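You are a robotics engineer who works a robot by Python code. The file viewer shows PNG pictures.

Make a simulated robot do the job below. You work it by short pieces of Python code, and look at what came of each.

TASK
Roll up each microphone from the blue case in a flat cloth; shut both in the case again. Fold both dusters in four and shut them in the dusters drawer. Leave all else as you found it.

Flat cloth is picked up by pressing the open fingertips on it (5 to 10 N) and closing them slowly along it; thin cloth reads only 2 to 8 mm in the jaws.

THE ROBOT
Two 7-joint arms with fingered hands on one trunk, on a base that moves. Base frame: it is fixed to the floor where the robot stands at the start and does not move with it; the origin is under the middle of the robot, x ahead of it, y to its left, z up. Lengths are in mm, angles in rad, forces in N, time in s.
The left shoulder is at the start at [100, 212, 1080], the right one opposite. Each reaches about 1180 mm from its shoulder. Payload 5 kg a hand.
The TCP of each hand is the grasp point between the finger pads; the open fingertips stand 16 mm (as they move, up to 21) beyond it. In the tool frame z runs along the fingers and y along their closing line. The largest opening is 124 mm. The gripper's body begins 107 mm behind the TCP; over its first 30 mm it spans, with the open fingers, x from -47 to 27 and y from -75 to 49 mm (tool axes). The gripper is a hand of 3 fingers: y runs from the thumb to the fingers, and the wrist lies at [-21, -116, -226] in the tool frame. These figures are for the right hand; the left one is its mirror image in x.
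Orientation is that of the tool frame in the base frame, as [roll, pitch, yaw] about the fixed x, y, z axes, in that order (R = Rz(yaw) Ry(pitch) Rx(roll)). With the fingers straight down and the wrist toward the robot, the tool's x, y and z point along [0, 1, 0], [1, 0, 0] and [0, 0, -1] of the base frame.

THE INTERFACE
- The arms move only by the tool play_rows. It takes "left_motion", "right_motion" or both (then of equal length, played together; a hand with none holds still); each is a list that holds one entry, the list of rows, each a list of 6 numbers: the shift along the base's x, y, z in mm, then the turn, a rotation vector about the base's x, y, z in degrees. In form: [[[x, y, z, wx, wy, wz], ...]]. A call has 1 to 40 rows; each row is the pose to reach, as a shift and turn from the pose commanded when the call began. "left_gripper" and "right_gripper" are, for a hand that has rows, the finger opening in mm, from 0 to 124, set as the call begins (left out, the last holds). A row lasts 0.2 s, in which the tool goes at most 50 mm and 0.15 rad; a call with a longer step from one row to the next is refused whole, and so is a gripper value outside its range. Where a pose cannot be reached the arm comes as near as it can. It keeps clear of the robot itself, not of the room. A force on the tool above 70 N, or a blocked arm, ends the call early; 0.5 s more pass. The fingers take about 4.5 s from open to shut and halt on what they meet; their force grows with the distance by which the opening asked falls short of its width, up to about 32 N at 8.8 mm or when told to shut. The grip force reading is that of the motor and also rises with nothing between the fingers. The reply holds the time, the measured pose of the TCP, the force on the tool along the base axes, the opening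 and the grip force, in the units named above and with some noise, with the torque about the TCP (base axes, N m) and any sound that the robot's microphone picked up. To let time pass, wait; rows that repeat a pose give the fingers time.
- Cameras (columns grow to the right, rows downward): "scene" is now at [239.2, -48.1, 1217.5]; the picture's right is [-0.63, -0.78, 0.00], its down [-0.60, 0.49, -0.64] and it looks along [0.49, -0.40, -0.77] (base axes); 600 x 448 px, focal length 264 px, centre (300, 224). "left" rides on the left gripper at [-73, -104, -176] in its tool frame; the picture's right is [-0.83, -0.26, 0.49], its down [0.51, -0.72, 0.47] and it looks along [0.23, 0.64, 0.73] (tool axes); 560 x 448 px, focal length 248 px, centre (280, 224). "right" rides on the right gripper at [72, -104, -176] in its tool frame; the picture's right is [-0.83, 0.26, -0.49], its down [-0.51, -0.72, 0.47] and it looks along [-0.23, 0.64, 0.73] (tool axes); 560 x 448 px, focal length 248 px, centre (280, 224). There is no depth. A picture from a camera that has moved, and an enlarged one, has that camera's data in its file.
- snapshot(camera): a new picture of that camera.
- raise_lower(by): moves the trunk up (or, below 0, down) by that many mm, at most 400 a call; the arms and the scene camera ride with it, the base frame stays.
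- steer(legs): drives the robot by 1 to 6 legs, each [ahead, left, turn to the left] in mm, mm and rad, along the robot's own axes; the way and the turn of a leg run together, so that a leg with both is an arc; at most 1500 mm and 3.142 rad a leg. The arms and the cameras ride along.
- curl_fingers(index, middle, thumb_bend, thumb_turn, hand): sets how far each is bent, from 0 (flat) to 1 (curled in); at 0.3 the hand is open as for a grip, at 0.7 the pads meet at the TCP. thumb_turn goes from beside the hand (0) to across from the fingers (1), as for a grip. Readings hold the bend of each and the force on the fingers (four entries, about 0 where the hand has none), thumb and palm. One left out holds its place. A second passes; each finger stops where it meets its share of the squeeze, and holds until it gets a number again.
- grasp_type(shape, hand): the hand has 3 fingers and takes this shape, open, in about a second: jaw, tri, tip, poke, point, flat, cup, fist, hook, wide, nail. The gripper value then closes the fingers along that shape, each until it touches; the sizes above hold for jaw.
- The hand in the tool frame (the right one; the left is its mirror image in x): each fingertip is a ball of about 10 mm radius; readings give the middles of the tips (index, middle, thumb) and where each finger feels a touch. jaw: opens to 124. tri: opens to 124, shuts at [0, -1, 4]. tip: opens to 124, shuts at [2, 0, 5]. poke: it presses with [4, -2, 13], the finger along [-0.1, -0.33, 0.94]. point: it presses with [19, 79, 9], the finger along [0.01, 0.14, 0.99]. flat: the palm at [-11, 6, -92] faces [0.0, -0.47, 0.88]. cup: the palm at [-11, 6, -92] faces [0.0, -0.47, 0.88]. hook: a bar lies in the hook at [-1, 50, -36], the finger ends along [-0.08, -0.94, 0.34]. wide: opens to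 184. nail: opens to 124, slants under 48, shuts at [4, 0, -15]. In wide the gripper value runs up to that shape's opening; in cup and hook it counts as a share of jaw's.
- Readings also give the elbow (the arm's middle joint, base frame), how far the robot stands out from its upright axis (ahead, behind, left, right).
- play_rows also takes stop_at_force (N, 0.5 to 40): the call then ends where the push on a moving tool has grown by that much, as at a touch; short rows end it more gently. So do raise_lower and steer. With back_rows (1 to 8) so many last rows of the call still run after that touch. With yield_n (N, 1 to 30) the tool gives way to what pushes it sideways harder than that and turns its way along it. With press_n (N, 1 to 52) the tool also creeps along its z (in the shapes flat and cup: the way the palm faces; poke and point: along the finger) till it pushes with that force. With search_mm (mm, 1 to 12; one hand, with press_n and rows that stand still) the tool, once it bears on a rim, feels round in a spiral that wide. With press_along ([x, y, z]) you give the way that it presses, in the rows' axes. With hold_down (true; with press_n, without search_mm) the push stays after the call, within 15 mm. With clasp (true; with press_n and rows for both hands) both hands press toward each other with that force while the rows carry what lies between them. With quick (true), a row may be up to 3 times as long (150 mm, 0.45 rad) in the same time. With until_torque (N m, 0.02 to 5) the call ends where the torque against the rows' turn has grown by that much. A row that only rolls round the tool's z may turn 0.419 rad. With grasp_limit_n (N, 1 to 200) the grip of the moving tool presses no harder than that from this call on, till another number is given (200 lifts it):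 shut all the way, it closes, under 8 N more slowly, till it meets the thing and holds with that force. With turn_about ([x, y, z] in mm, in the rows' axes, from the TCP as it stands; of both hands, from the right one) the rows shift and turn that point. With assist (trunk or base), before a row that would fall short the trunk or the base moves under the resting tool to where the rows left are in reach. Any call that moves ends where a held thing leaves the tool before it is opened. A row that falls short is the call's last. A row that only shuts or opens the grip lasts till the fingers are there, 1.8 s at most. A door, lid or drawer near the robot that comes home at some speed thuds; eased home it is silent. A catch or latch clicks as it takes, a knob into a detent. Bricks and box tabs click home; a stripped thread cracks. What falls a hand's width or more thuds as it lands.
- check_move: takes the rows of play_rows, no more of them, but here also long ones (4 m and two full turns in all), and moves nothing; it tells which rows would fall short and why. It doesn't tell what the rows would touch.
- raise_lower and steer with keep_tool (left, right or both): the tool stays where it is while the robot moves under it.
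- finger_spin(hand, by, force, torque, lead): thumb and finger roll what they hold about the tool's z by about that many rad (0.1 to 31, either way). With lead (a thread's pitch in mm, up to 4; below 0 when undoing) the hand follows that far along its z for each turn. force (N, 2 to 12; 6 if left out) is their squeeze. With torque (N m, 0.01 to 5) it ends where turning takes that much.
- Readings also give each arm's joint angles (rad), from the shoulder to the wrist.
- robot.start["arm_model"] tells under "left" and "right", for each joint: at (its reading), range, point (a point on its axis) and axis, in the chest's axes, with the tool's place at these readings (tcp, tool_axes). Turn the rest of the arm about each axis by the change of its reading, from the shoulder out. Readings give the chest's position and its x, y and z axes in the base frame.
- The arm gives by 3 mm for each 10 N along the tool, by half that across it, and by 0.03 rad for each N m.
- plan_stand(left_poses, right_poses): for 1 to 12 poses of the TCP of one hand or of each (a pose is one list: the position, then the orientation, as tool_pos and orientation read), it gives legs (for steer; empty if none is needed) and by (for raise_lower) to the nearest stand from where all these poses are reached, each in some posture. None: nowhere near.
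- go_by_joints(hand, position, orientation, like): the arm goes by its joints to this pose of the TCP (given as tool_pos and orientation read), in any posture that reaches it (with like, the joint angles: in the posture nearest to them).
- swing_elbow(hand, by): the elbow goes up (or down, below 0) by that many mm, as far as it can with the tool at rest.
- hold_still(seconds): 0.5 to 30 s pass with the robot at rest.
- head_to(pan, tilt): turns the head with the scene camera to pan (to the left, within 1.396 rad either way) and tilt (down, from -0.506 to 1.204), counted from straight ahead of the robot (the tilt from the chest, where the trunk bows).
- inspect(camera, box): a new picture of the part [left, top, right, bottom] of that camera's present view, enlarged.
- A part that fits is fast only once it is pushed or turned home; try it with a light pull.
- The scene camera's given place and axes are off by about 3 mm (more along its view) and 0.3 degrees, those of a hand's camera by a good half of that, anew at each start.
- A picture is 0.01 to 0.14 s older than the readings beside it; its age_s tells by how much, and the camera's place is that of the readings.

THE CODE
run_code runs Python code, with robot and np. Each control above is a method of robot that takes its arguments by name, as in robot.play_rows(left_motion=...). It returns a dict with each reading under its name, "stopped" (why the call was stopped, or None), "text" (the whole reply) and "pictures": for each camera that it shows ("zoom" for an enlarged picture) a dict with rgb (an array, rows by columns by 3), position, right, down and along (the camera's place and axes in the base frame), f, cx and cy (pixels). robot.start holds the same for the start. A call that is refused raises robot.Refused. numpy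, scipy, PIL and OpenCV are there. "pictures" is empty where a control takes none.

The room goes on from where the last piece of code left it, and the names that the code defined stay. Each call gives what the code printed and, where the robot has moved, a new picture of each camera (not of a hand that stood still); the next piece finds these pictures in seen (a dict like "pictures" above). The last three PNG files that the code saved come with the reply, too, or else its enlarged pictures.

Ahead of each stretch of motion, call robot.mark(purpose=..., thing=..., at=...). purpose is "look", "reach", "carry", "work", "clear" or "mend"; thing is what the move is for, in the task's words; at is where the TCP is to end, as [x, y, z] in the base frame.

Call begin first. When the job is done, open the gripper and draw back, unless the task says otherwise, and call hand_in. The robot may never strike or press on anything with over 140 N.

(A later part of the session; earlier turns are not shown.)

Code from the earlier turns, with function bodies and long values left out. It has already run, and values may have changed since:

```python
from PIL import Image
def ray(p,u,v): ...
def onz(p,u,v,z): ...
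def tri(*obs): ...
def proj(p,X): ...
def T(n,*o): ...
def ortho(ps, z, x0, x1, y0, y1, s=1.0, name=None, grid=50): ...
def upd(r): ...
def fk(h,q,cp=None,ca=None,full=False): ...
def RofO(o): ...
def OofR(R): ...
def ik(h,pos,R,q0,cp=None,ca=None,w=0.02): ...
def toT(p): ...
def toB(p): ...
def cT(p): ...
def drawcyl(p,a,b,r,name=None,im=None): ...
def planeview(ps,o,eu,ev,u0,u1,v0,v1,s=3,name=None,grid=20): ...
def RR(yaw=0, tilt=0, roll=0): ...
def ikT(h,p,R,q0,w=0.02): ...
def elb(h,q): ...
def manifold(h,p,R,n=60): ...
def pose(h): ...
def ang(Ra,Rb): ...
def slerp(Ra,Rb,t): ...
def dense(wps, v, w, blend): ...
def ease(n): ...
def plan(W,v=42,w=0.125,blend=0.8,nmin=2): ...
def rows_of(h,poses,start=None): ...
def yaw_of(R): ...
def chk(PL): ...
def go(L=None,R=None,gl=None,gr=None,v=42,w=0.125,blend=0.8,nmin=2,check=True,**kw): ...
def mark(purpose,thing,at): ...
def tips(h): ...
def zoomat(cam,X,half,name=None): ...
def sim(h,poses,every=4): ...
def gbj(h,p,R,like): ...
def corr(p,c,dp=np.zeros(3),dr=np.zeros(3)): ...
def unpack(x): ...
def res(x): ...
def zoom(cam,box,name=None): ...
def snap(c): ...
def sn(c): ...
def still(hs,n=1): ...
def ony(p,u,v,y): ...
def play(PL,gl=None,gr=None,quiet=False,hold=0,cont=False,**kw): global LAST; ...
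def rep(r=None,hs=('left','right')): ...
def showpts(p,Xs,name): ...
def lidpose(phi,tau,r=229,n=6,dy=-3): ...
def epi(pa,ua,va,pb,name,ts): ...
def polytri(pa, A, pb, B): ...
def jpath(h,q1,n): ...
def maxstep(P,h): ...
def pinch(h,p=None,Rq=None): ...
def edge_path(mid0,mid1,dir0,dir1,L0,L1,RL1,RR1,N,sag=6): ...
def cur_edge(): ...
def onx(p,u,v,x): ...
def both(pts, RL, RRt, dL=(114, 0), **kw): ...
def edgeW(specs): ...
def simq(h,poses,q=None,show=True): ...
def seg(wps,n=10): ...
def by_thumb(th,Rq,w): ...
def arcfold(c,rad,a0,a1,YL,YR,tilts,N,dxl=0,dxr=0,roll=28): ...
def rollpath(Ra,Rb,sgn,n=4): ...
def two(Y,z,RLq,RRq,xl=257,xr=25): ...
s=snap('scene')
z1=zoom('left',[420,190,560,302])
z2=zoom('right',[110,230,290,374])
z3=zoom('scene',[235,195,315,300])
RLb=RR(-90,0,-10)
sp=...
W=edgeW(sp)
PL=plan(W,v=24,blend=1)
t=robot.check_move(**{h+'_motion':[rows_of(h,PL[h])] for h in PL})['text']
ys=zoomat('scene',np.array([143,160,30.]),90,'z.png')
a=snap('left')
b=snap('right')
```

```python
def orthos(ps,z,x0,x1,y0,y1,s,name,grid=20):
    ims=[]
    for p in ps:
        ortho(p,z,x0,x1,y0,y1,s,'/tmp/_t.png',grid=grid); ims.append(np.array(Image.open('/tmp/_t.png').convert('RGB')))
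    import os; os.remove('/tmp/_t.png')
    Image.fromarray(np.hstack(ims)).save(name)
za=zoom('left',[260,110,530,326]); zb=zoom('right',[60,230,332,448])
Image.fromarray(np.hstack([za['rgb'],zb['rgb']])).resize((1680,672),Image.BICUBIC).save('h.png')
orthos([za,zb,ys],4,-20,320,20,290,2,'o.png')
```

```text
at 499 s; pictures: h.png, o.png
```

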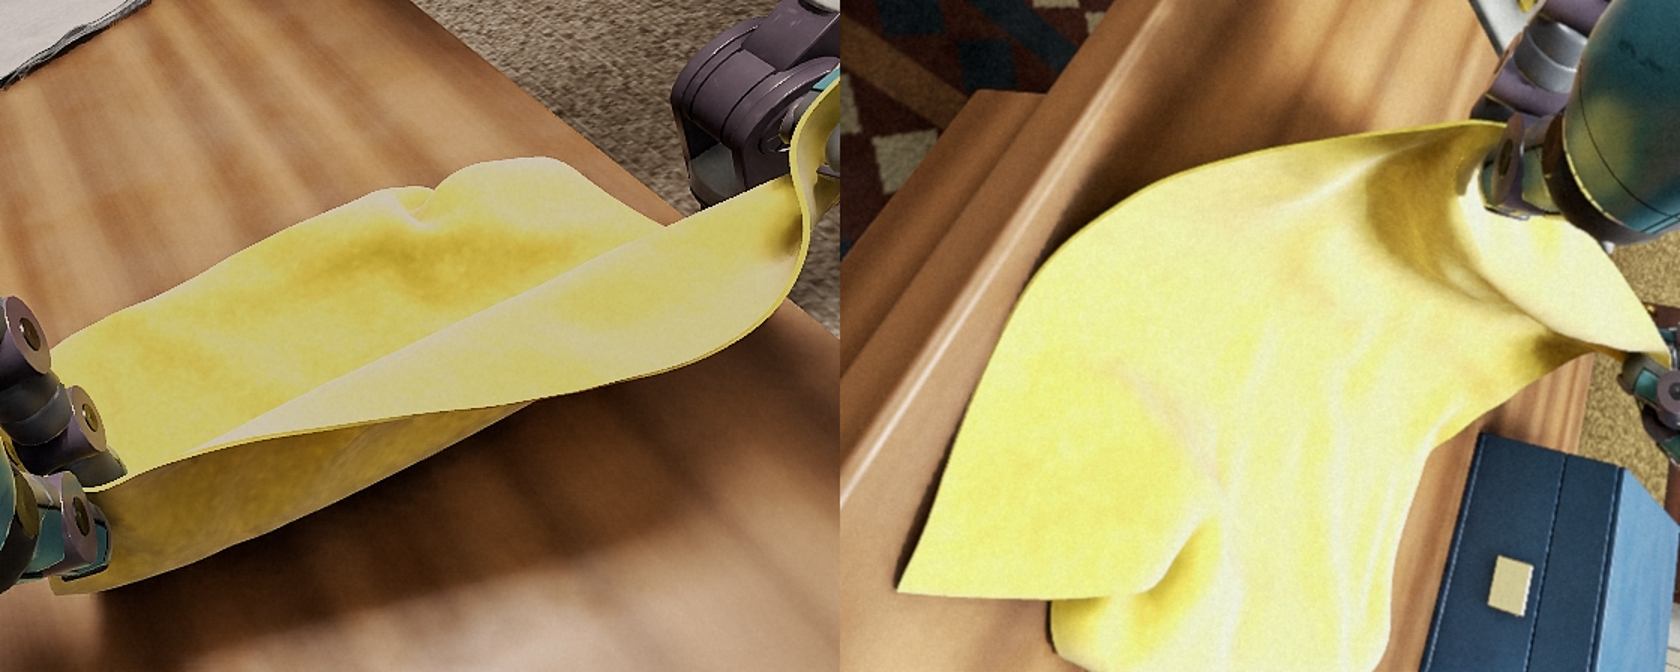

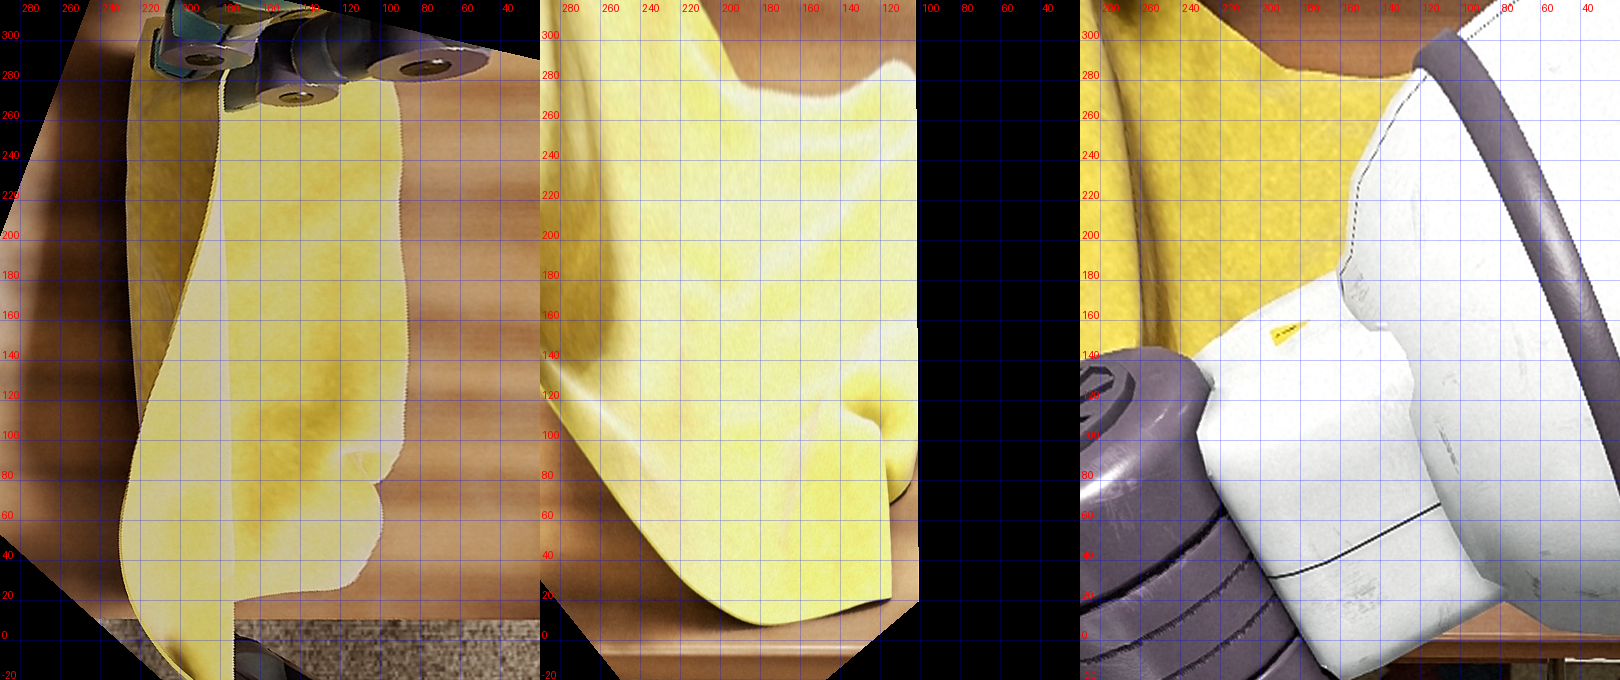

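```python
sp=[((153,300,82),0,236,RR(-90,0,-10),RR(84,0,-43)),((153,358,62),0,237,RR(-90,0,-10),RR(82,0,-43))]
W=edgeW(sp); PL=plan(W,v=18,blend=1)
simq('left',PL['left']); simq('right',PL['right'])
t=robot.check_move(**{h+'_motion':[rows_of(h,PL[h])] for h in PL})['text']; print(t[:60],len(PL['left'])); assert t.startswith('every')
mark('work','yellow duster',PL['left'][-1][0])
play(PL,cont=True)
ys=zoomat('scene',np.array([143,220,10.]),90,'z.png')
a=snap('left'); b=snap('right')
Image.fromarray(np.hstack([a['rgb'],b['rgb']])).resize((1680,672),Image.BICUBIC).save('h.png')
```

```text
left [272. 358.  68.] [1.36, 0.81, -0.9, 1.2, 1.78, -1.58, -1.27] [-105.  544.  292.] margin 0.42 err 0.000
right [ 31. 358.  64.] [1.58, -0.04, -1.8, 1.9, 0.18, -1.33, 0.46] [  35. -150.  281.] margin 0.33 err 0.000
every row is in reach
left fingertips at the last pose, as n 9
L p [272.2 357.8  68. ] z^ [-0.18, -0.0, -0.98] yaw -90 F [-0.3  0.5  0.1] w 0.0 g 20.1 elb [-105.  542.  291.] q [1.36, 0.8, -0.89, 1.19, 1.78, -1.59, -1.27]
R p [ 32.  358.5  63.6] z^ [0.67, -0.09, -0.73] yaw 82 F [-0.4 -0.4  0. ] w 0.0 g 19.5 elb [  24. -156.  259.] q [1.52, -0.03, -1.75, 1.9, 0.15, -1.33, 0.4]
at 502 s; pictures: scene, right, left, z.png, h.png
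```

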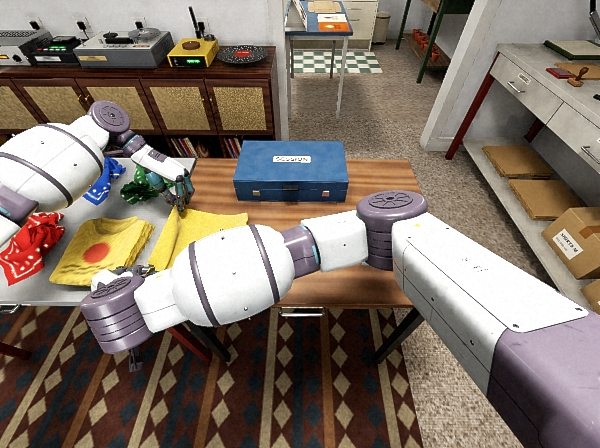

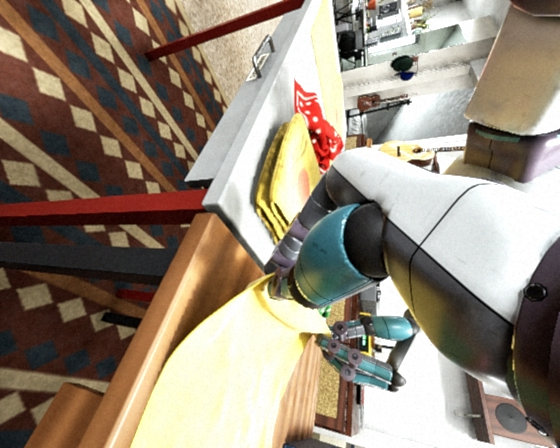

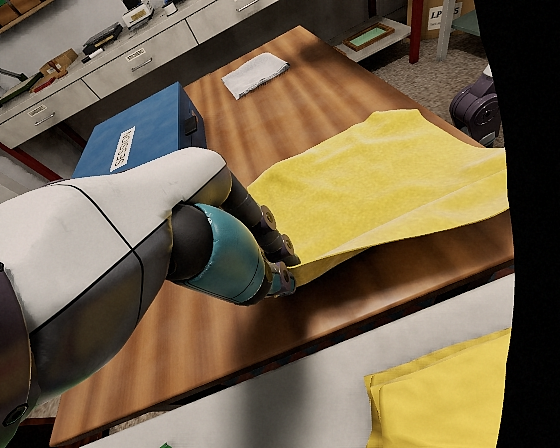

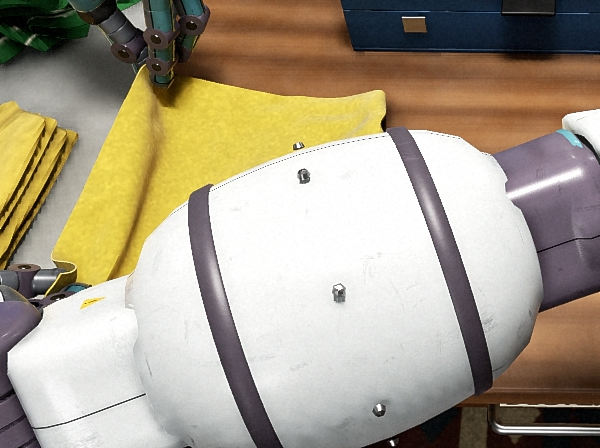

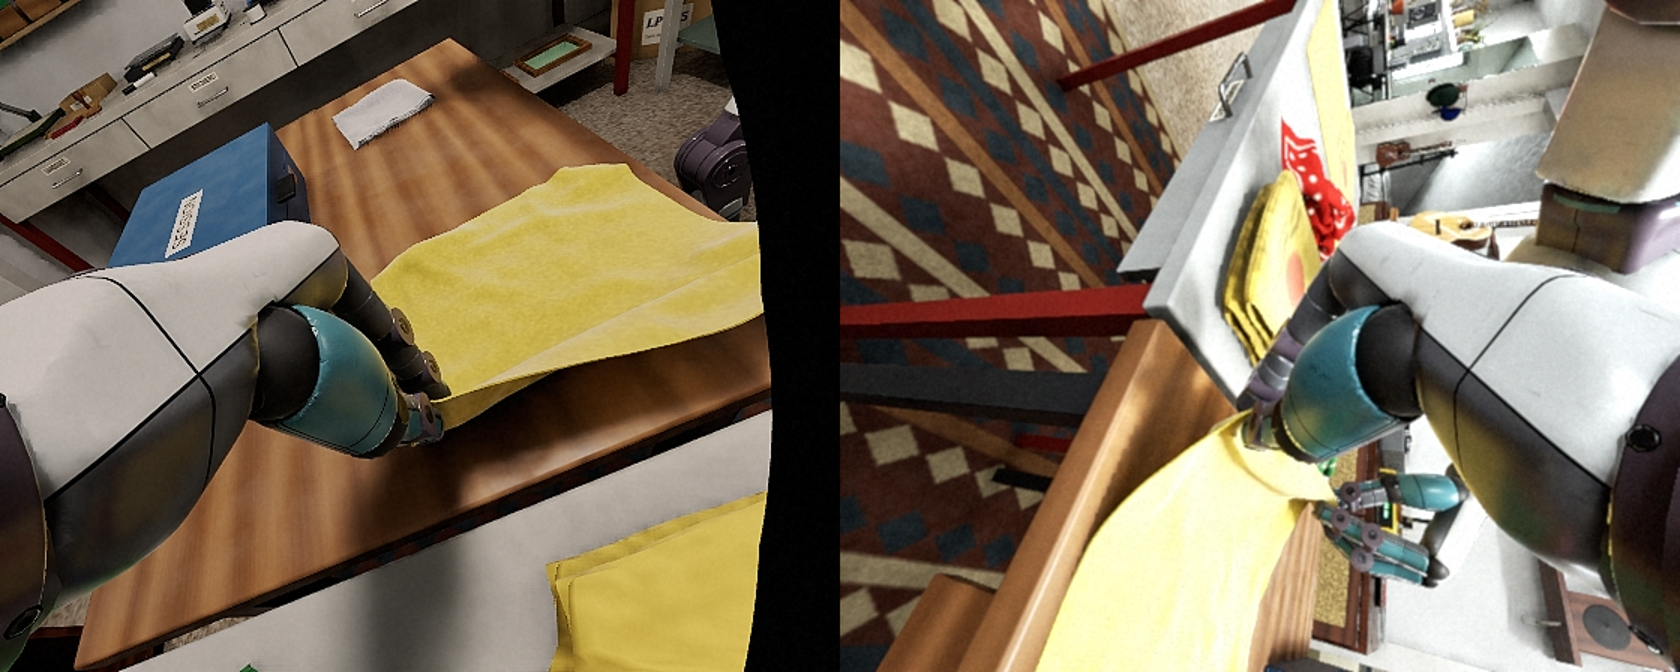

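```python
za=zoom('left',[235,85,455,261]); zs=zoom('scene',[205,195,265,240])
Image.fromarray(np.hstack([za['rgb'],zs['rgb'][:448] if zs['rgb'].shape[0]>=448 else np.pad(zs['rgb'],((0,448-zs['rgb'].shape[0]),(0,0),(0,0)))])).resize((1740,672),Image.BICUBIC).save('h.png')
orthos([za,ys],4,-20,320,80,380,2,'o.png')
```

```text
at 502 s; pictures: h.png, o.png
```

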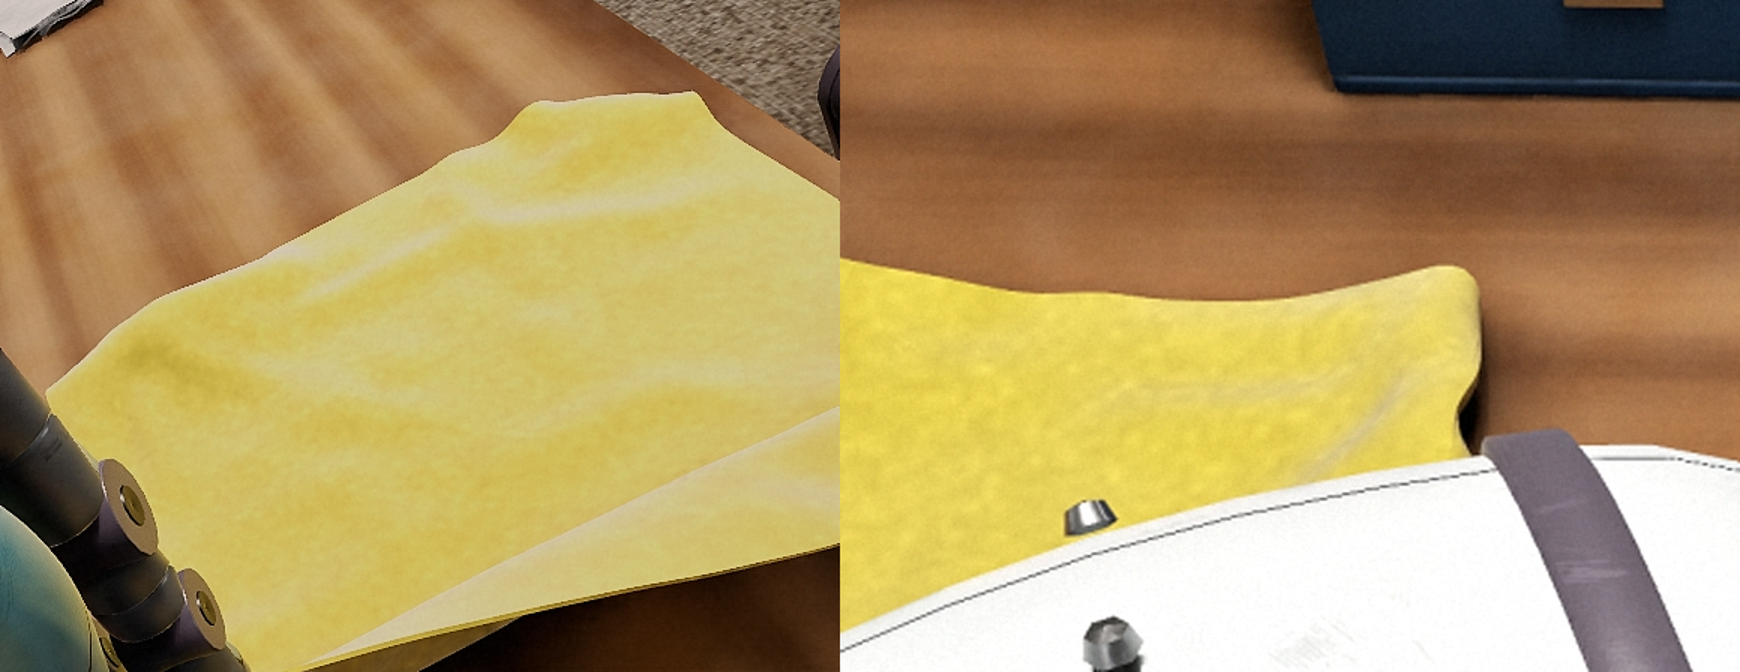

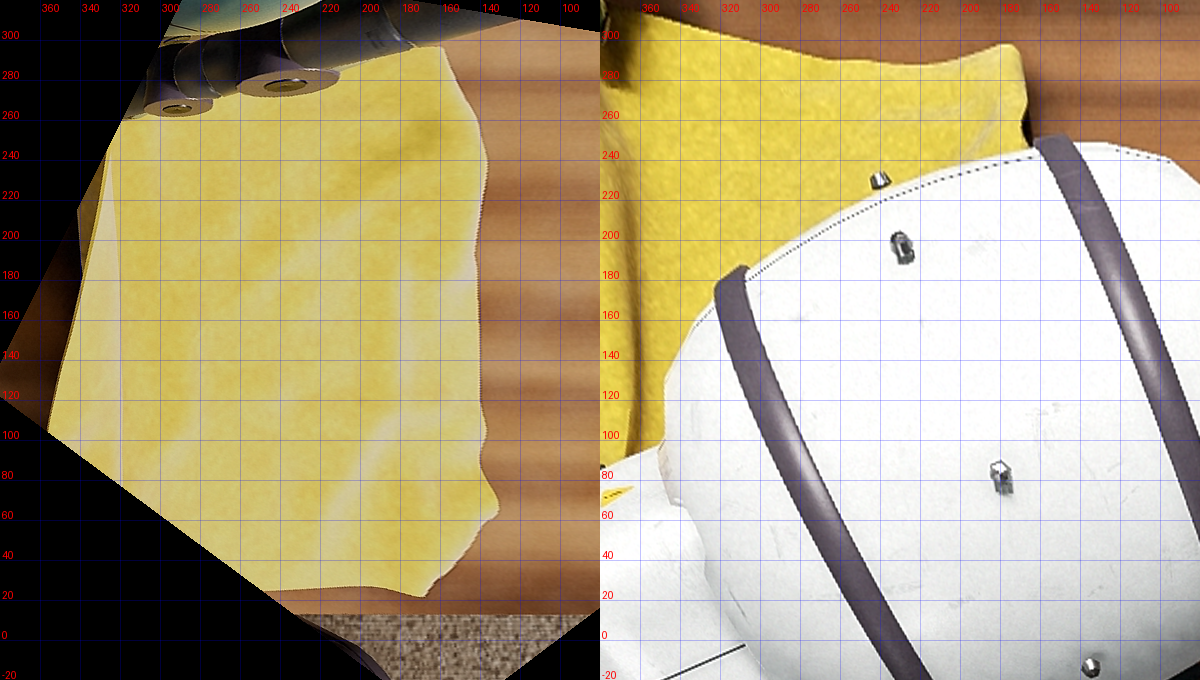

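```python
RLb=RR(-90,0,-10)
sp1=[((153,300,150),0,236,RLb,RR(88,0,-42)),((153,268,225),0,236,RLb,RR(92,0,-40)),((153,268,285),0,236,RLb,RR(95,0,-38))]
PL1=plan(edgeW(sp1),v=26,blend=1)
ql=simq('left',PL1['left']); qr=simq('right',PL1['right'])
sp2=[((153,255,252),0,236,RLb,RR(95,0,-38)),((153,205,228),0,236,RLb,RR(98,0,-38)),((153,145,200),0,236,RLb,RR(102,0,-38)),((153,95,160),0,236,RLb,RR(106,0,-38)),((153,50,108),0,236,RLb,RR(110,0,-38)),((153,190,24),0,236,RR(-100,20,-15),RR(125,-20,-38))]
W2=edgeW(sp2)
a_,b_=PL1['left'][-1],PL1['right'][-1]
for wl,wr in zip(W2['left'],W2['right']):
    ql=simq('left',seg([a_,wl]),ql); qr=simq('right',seg([b_,wr]),qr); a_,b_=wl,wr
```

```text
left [272. 268. 291.] [1.59, 0.77, -0.85, 1.39, 1.85, -1.73, -0.89] [-59. 531. 363.] margin 0.28 err 0.000
right [ 32. 268. 287.] [1.83, 0.21, -1.45, 2.22, 0.73, -1.27, 0.17] [  72. -269.  410.] margin 0.29 err 0.000
left [272. 255. 258.] [1.55, 0.76, -0.86, 1.4, 1.83, -1.69, -0.9] [-62. 528. 348.] margin 0.28 err 0.000
right [ 32. 255. 254.] [1.79, 0.24, -1.49, 2.24, 0.67, -1.25, 0.18] [  65. -286.  388.] margin 0.27 err 0.000
left [272. 205. 234.] [1.53, 0.71, -0.88, 1.43, 1.8, -1.63, -0.86] [-51. 509. 332.] margin 0.32 err 0.000
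right [ 32. 205. 230.] [1.76, 0.38, -1.52, 2.32, 0.66, -1.15, 0.11] [  47. -351.  376.] margin 0.19 err 0.000
left [272. 145. 206.] [1.51, 0.64, -0.92, 1.45, 1.75, -1.57, -0.81] [-37. 481. 315.] margin 0.38 err 0.000
right [ 32. 144. 202.] [1.73, 0.56, -1.56, 2.39, 0.67, -1.0, -0.01] [  12. -430.  371.] margin 0.13 err 0.000
left [272.  95. 166.] [1.48, 0.58, -0.95, 1.44, 1.7, -1.5, -0.79] [-28. 454. 295.] margin 0.45 err 0.000
right [ 32.  94. 162.] [1.7, 0.72, -1.63, 2.4, 0.68, -0.83, -0.15] [ -29. -493.  367.] margin 0.11 err 0.000
left [272.  50. 114.] [1.44, 0.51, -0.99, 1.4, 1.64, -1.43, -0.8] [-22. 425. 271.] margin 0.51 err 0.000
right [ 32.  49. 110.] [1.67, 0.84, -1.73, 2.38, 0.69, -0.65, -0.32] [ -71. -539.  365.] margin 0.11 err 0.000
left [272. 191.  30.] [1.33, 0.54, -0.86, 0.98, 1.95, -1.68, -1.42] [-51. 438. 237.] margin 0.32 err 0.000
right [ 32. 189.  26.] [1.7, 0.36, -1.86, 2.11, 0.68, -0.89, -0.47] [  41. -341.  340.] margin 0.16 err 0.000
at 502 s; pictures: none, as the robot has not moved
```

```python
t=robot.check_move(**{h+'_motion':[rows_of(h,PL1[h])] for h in PL1})['text']; print(t[:60]); assert t.startswith('every')
mark('mend','yellow duster',PL1['left'][-1][0])
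play(PL1,cont=True)
upd(robot.hold_still(seconds=1.5))
s=snap('scene'); a=snap('left'); b=snap('right')
Image.fromarray(np.hstack([a['rgb'],b['rgb']])).resize((1680,672),Image.BICUBIC).save('h.png')
ys=zoomat('scene',np.array([143,268,80.]),80,'z.png')
```

```text
every row is in reach
left fingertips at the last pose, as n
L p [271.5 267.8 291.1] z^ [-0.18, -0.0, -0.98] yaw -90 F [-0.4  0.7  0. ] w 0.0 g 19.9 elb [-59. 533. 364.] q [1.6, 0.78, -0.86, 1.39, 1.86, -1.73, -0.89]
R p [ 31.9 267.5 287.1] z^ [0.62, 0.05, -0.78] yaw 95 F [ 0.2 -0.2 -0.4] w 0.0 g 20.2 elb [  72. -267.  410.] q [1.83, 0.2, -1.45, 2.22, 0.73, -1.29, 0.18]
at 506 s; pictures: scene, right, left, h.png, z.png
```

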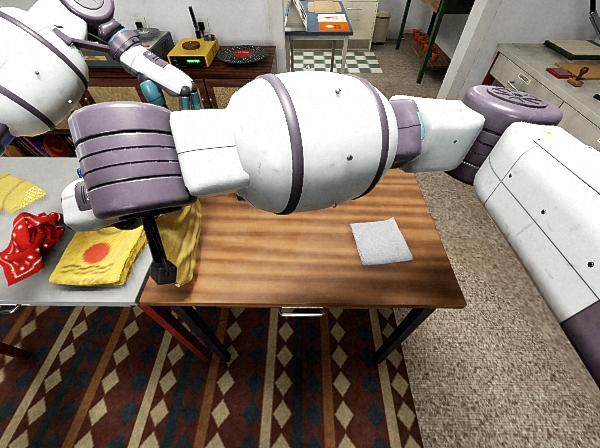

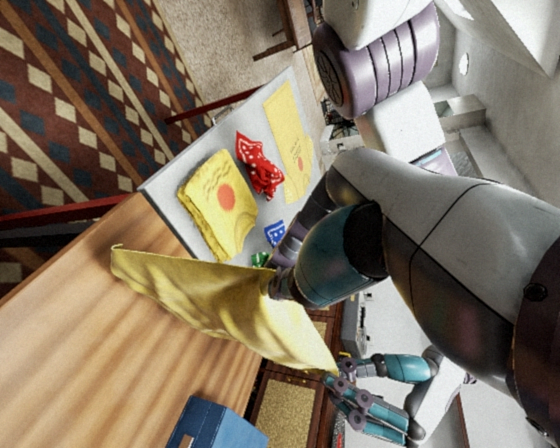

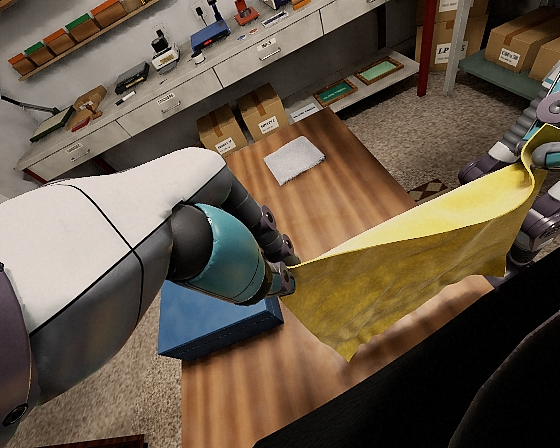

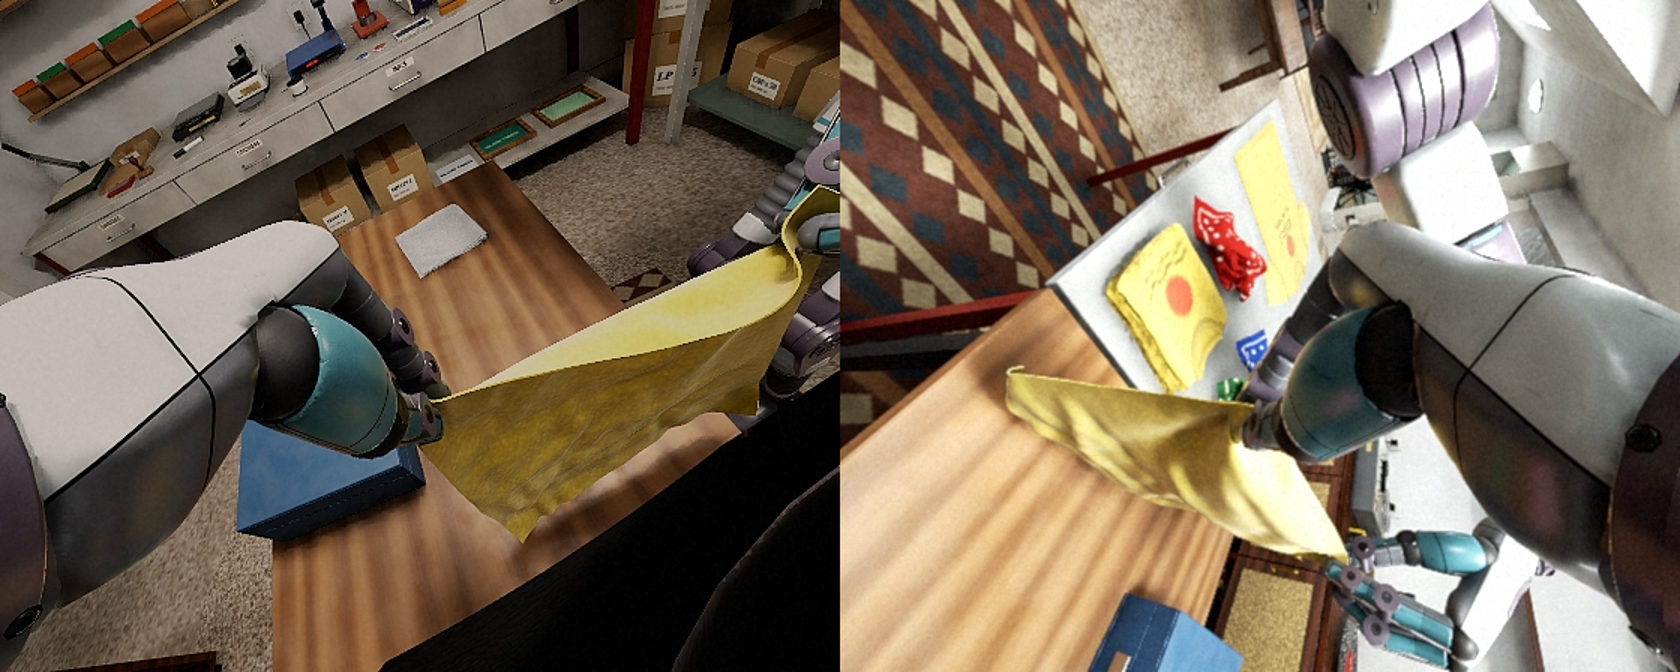

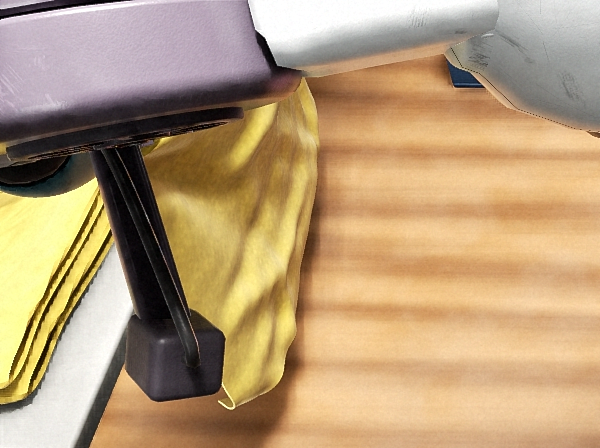

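```python
zb=zoom('right',[90,215,250,343],'r.png'); za=zoom('left',[320,220,530,388],'l.png')
print(tri((ys,233,408),(b,112,249)),tri((ys,218,403),(b,121,245)),tri((ys,218,403),(a,504,276)))
print(polytri(ys,[(280,380),(296,330),(305,250),(316,170)],b,[(112,249),(112,272),(150,300),(205,333),(235,340),(262,358)]))
```

```text
(array([ -9. , 261. , 108.9]), array([1.3, 1.3])) (array([ -4.3, 271.8, 106. ]), array([1.1, 1.1])) (array([ 16.6, 288.9,  67.9]), array([2.1, 2.1]))
[[ 45.4 269.   41.2   0.2]
 [104.9 284.9   4.    0.2]
 [154.8 282.3  32.9   0.3]
 [243.  299.6  17.8   0.4]]
at 506 s; pictures: r.png, l.png
```

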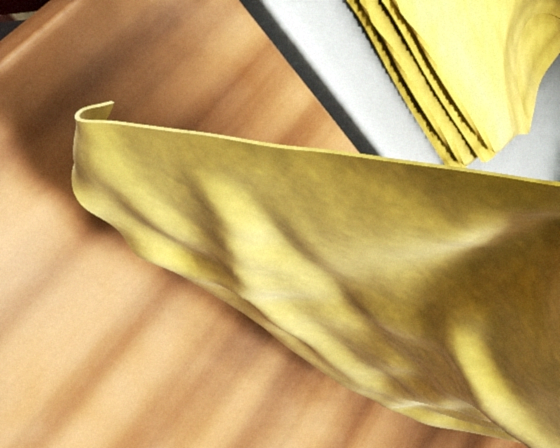

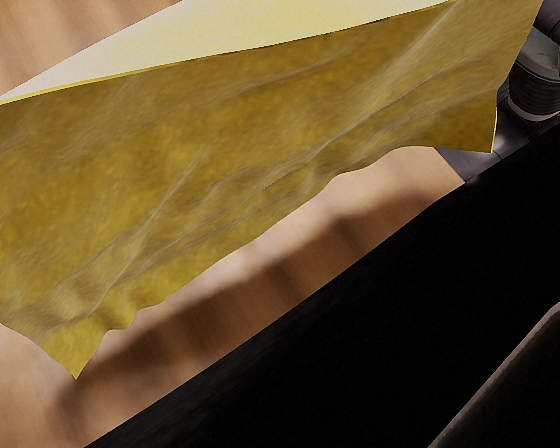

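```python
sp2=[((155,250,254),0,236,RLb,RR(95,0,-38)),((155,200,230),0,236,RLb,RR(98,0,-39)),((155,140,200),0,236,RLb,RR(102,0,-40)),((155,88,160),0,236,RLb,RR(106,0,-40)),((155,45,110),0,236,RLb,RR(110,0,-40))]
PL=plan(edgeW(sp2),v=20,blend=1)
t=robot.check_move(**{h+'_motion':[rows_of(h,PL[h])] for h in PL})['text']; print(t[:60],len(PL['left'])); assert t.startswith('every')
mark('work','yellow duster',PL['left'][-1][0])
play(PL,cont=True)
ys=zoomat('scene',np.array([143,140,10.]),90,'z.png')
a=snap('left'); b=snap('right')
Image.fromarray(np.hstack([a['rgb'],b['rgb']])).resize((1680,672),Image.BICUBIC).save('h.png')
orthos([a,b,ys],4,-20,320,0,280,2,'o.png')
```

```text
every row is in reach
left fingertips at the last pose, as n 17
L p [273.7  46.  115.9] z^ [-0.18, -0.0, -0.98] yaw -90 F [-0.3  0.5  0.2] w 0.0 g 20.3 elb [-19. 422. 274.] q [1.45, 0.5, -1.0, 1.4, 1.65, -1.43, -0.79]
R p [ 34.2  44.6 111.4] z^ [0.6, 0.22, -0.77] yaw 110 F [-0.3 -0.  -0.2] w 0.0 g 20.6 elb [ -79. -546.  362.] q [1.65, 0.86, -1.72, 2.38, 0.65, -0.64, -0.33]
at 510 s; pictures: scene, right, left, z.png, h.png, o.png
```

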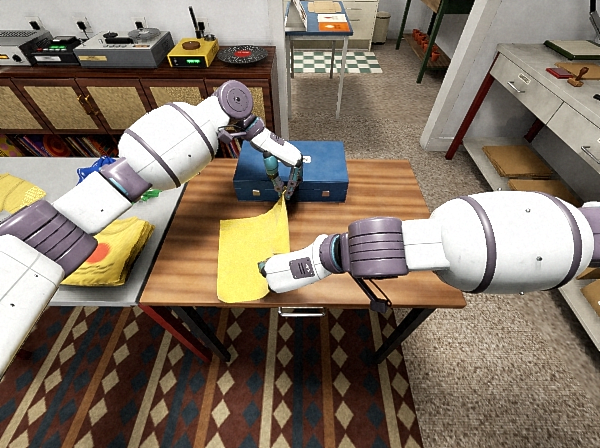

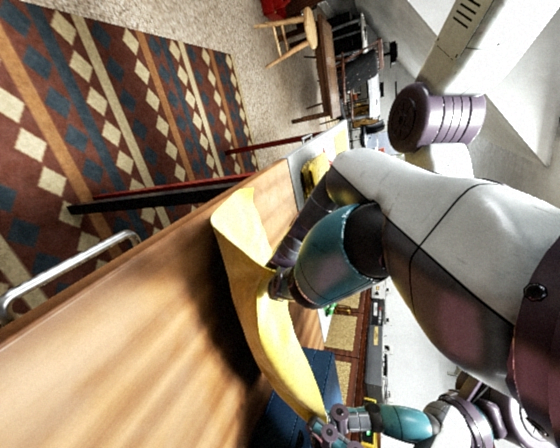

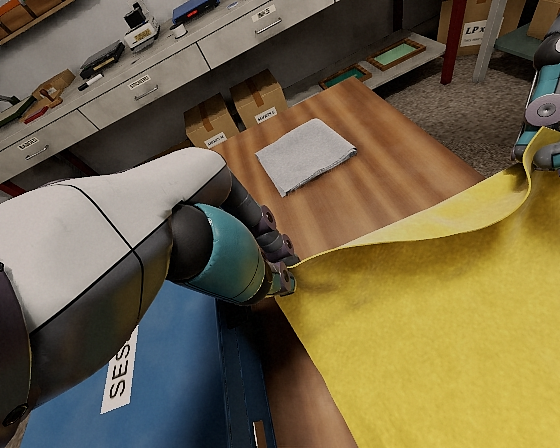

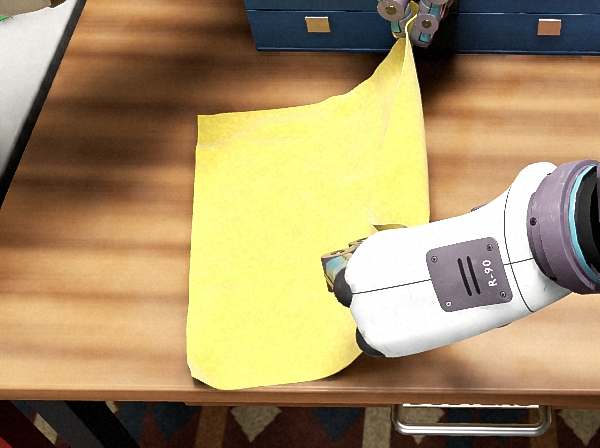

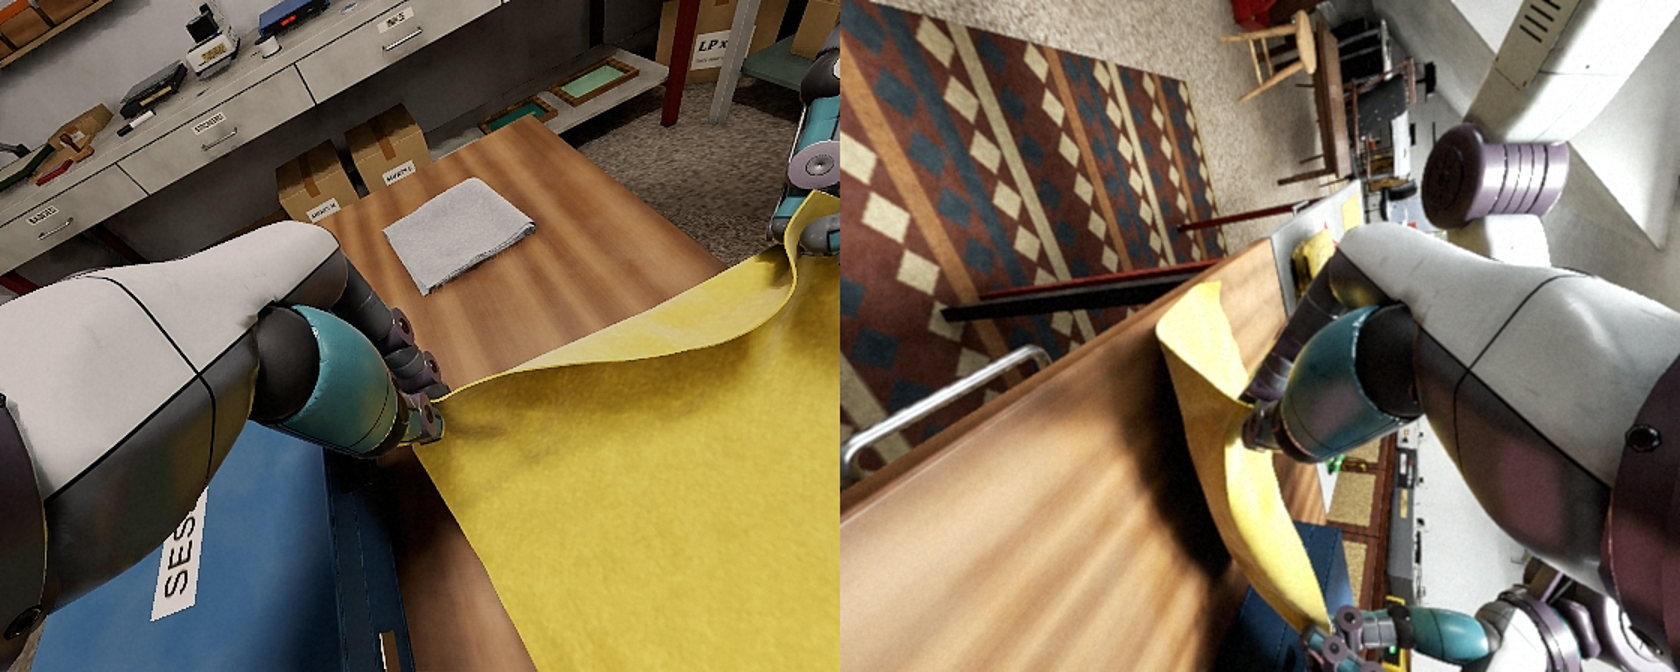

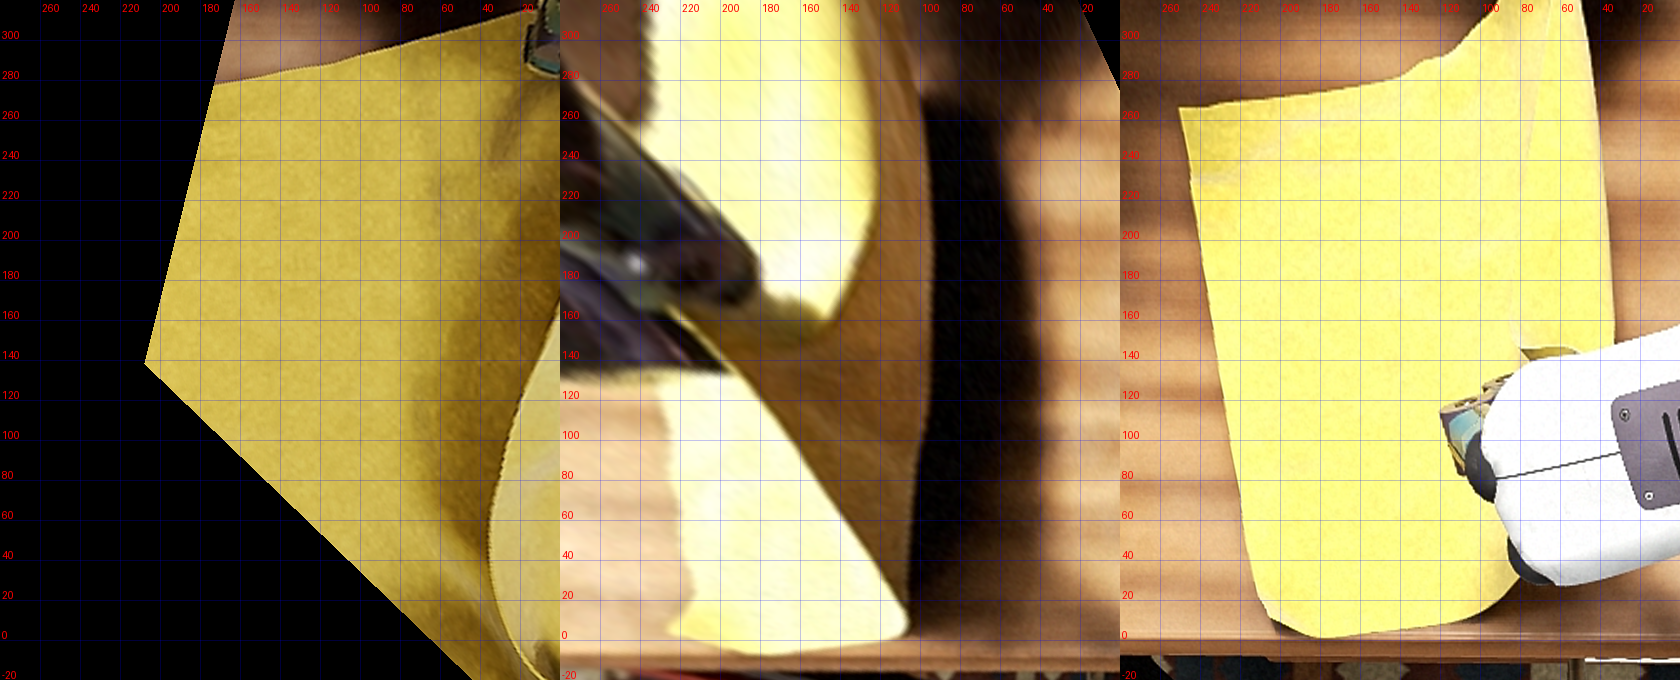

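```python
zz=zoom('scene',[200,275,250,312],'z0.png')
sp3=[((152,92,116),6,236,RR(-86,3,-11),RR(114,-3,-40)),((145,145,107),8,236,RR(-86,10,-13),RR(122,-10,-40)),((140,186,78),9,236,RR(-88,16,-15),RR(128,-16,-40)),((137,205,48),9,236,RR(-90,20,-15),RR(132,-20,-40))]
PL=plan(edgeW(sp3),v=22,blend=1)
simq('left',PL['left']); simq('right',PL['right'])
t=robot.check_move(**{h+'_motion':[rows_of(h,PL[h])] for h in PL})['text']; print(t[:60],len(PL['left'])); assert t.startswith('every')
mark('work','yellow duster',PL['left'][-1][0])
play(PL,cont=True)
ys=zoomat('scene',np.array([143,160,10.]),85,'z.png')
a=snap('left'); b=snap('right')
Image.fromarray(np.hstack([a['rgb'],b['rgb']])).resize((1680,672),Image.BICUBIC).save('h.png')
```

```text
left [255. 225.  54.] [1.24, 0.68, -0.8, 1.18, 1.99, -1.54, -1.27] [-99. 498. 234.] margin 0.46 err 0.000
right [ 18. 185.  50.] [1.77, 0.39, -1.89, 2.17, 0.73, -0.81, -0.57] [  44. -355.  368.] margin 0.13 err 0.000
every row is in reach
left fingertips at the last pose, as n 12
L p [255.3 224.2  53.7] z^ [-0.25, -0.33, -0.91] yaw -90 F [0.2 0.1 0.4] w 0.0 g 20.7 elb [-100.  498.  235.] q [1.24, 0.68, -0.8, 1.19, 2.0, -1.54, -1.27]
R p [ 17.5 185.5  49.9] z^ [0.65, 0.24, -0.72] yaw 132 F [-0.4 -0.2 -0.1] w 0.0 g 20.2 elb [  45. -354.  369.] q [1.77, 0.39, -1.89, 2.17, 0.73, -0.81, -0.57]
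at 513 s; pictures: scene, right, left, z0.png, z.png, h.png
```

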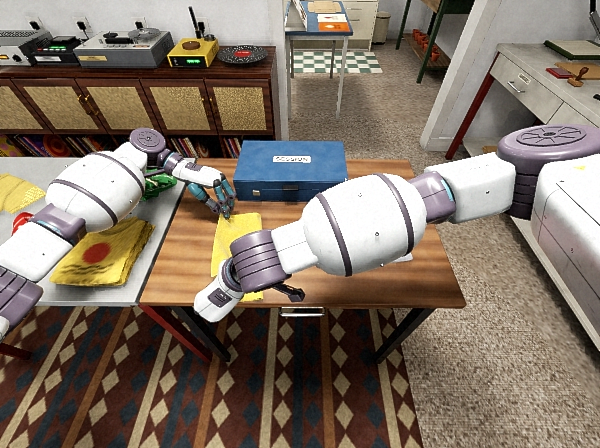

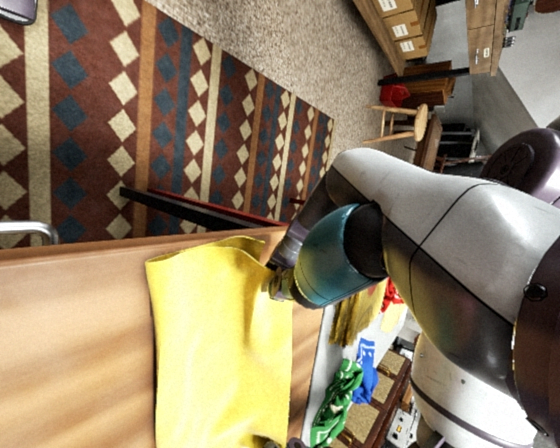

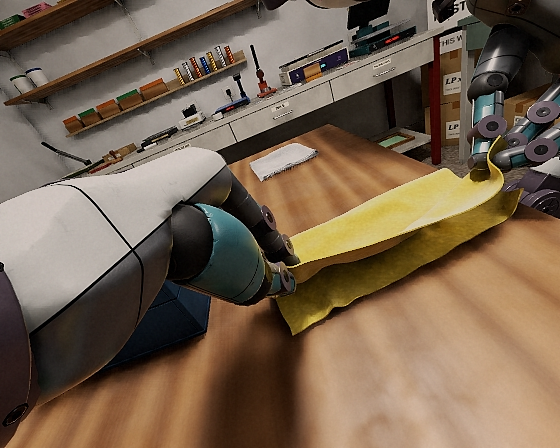

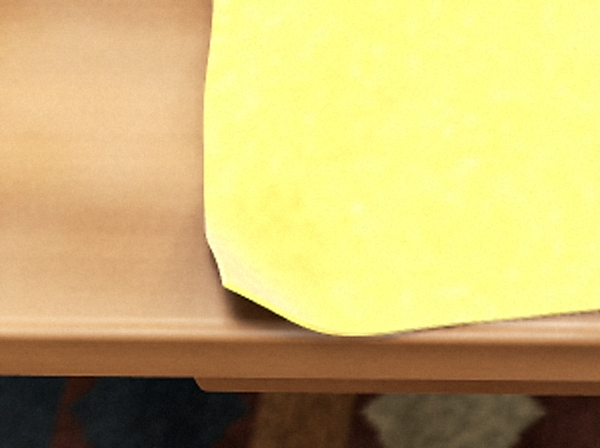

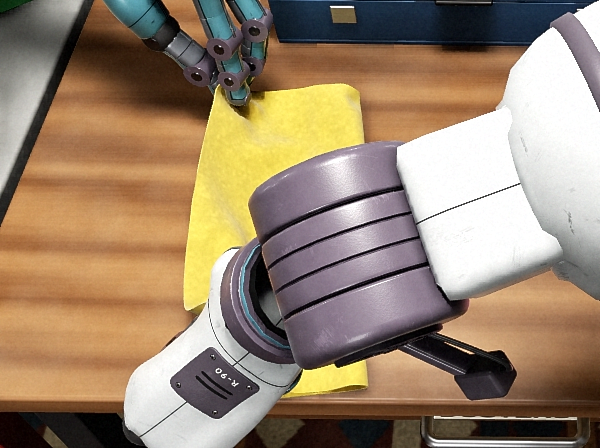

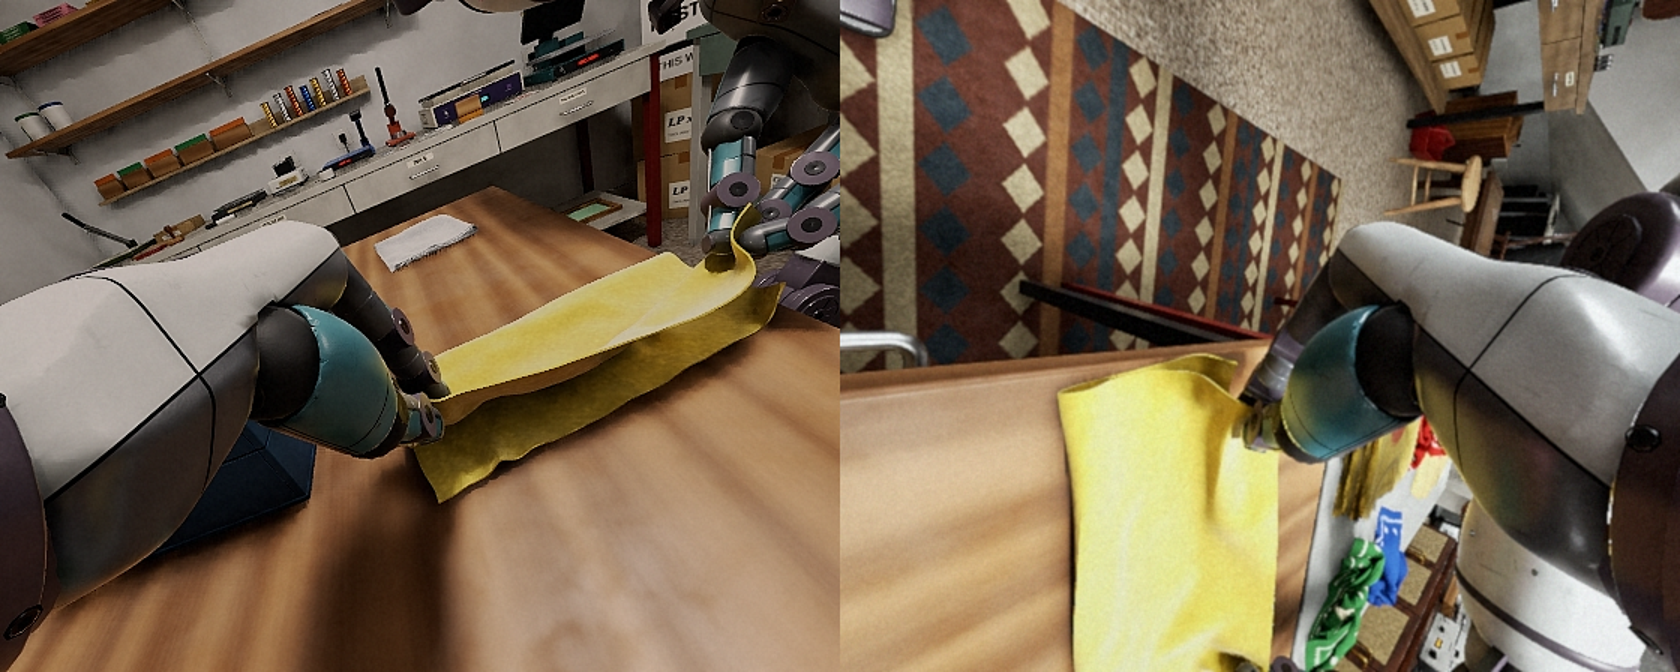

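```python
za=zoom('left',[260,120,560,360]); zb=zoom('right',[100,210,340,402])
orthos([ys,zb],5,-20,320,50,290,2.4,'o.png')
Image.fromarray(np.hstack([za['rgb'],zb['rgb']])).resize((1680,672),Image.BICUBIC).save('h.png')
print(onz(a,292,335,4), onz(a,505,219,4))
print('top edge',polytri(ys,[(186,280),(190,220),(200,160),(210,120)],a,[(295,266),(340,256),(400,238),(460,214),(490,199),(502,185)]))
```

```text
[267.4 249.1   4. ] [ 39.6 213.8   4. ]
top edge [[ 73.4 225.3  44.6   0.1]
 [122.  232.   48.    0.3]
 [174.8 234.4  52.2   0.2]
 [212.2 233.2  55.8   0. ]]
at 513 s; pictures: o.png, h.png
```

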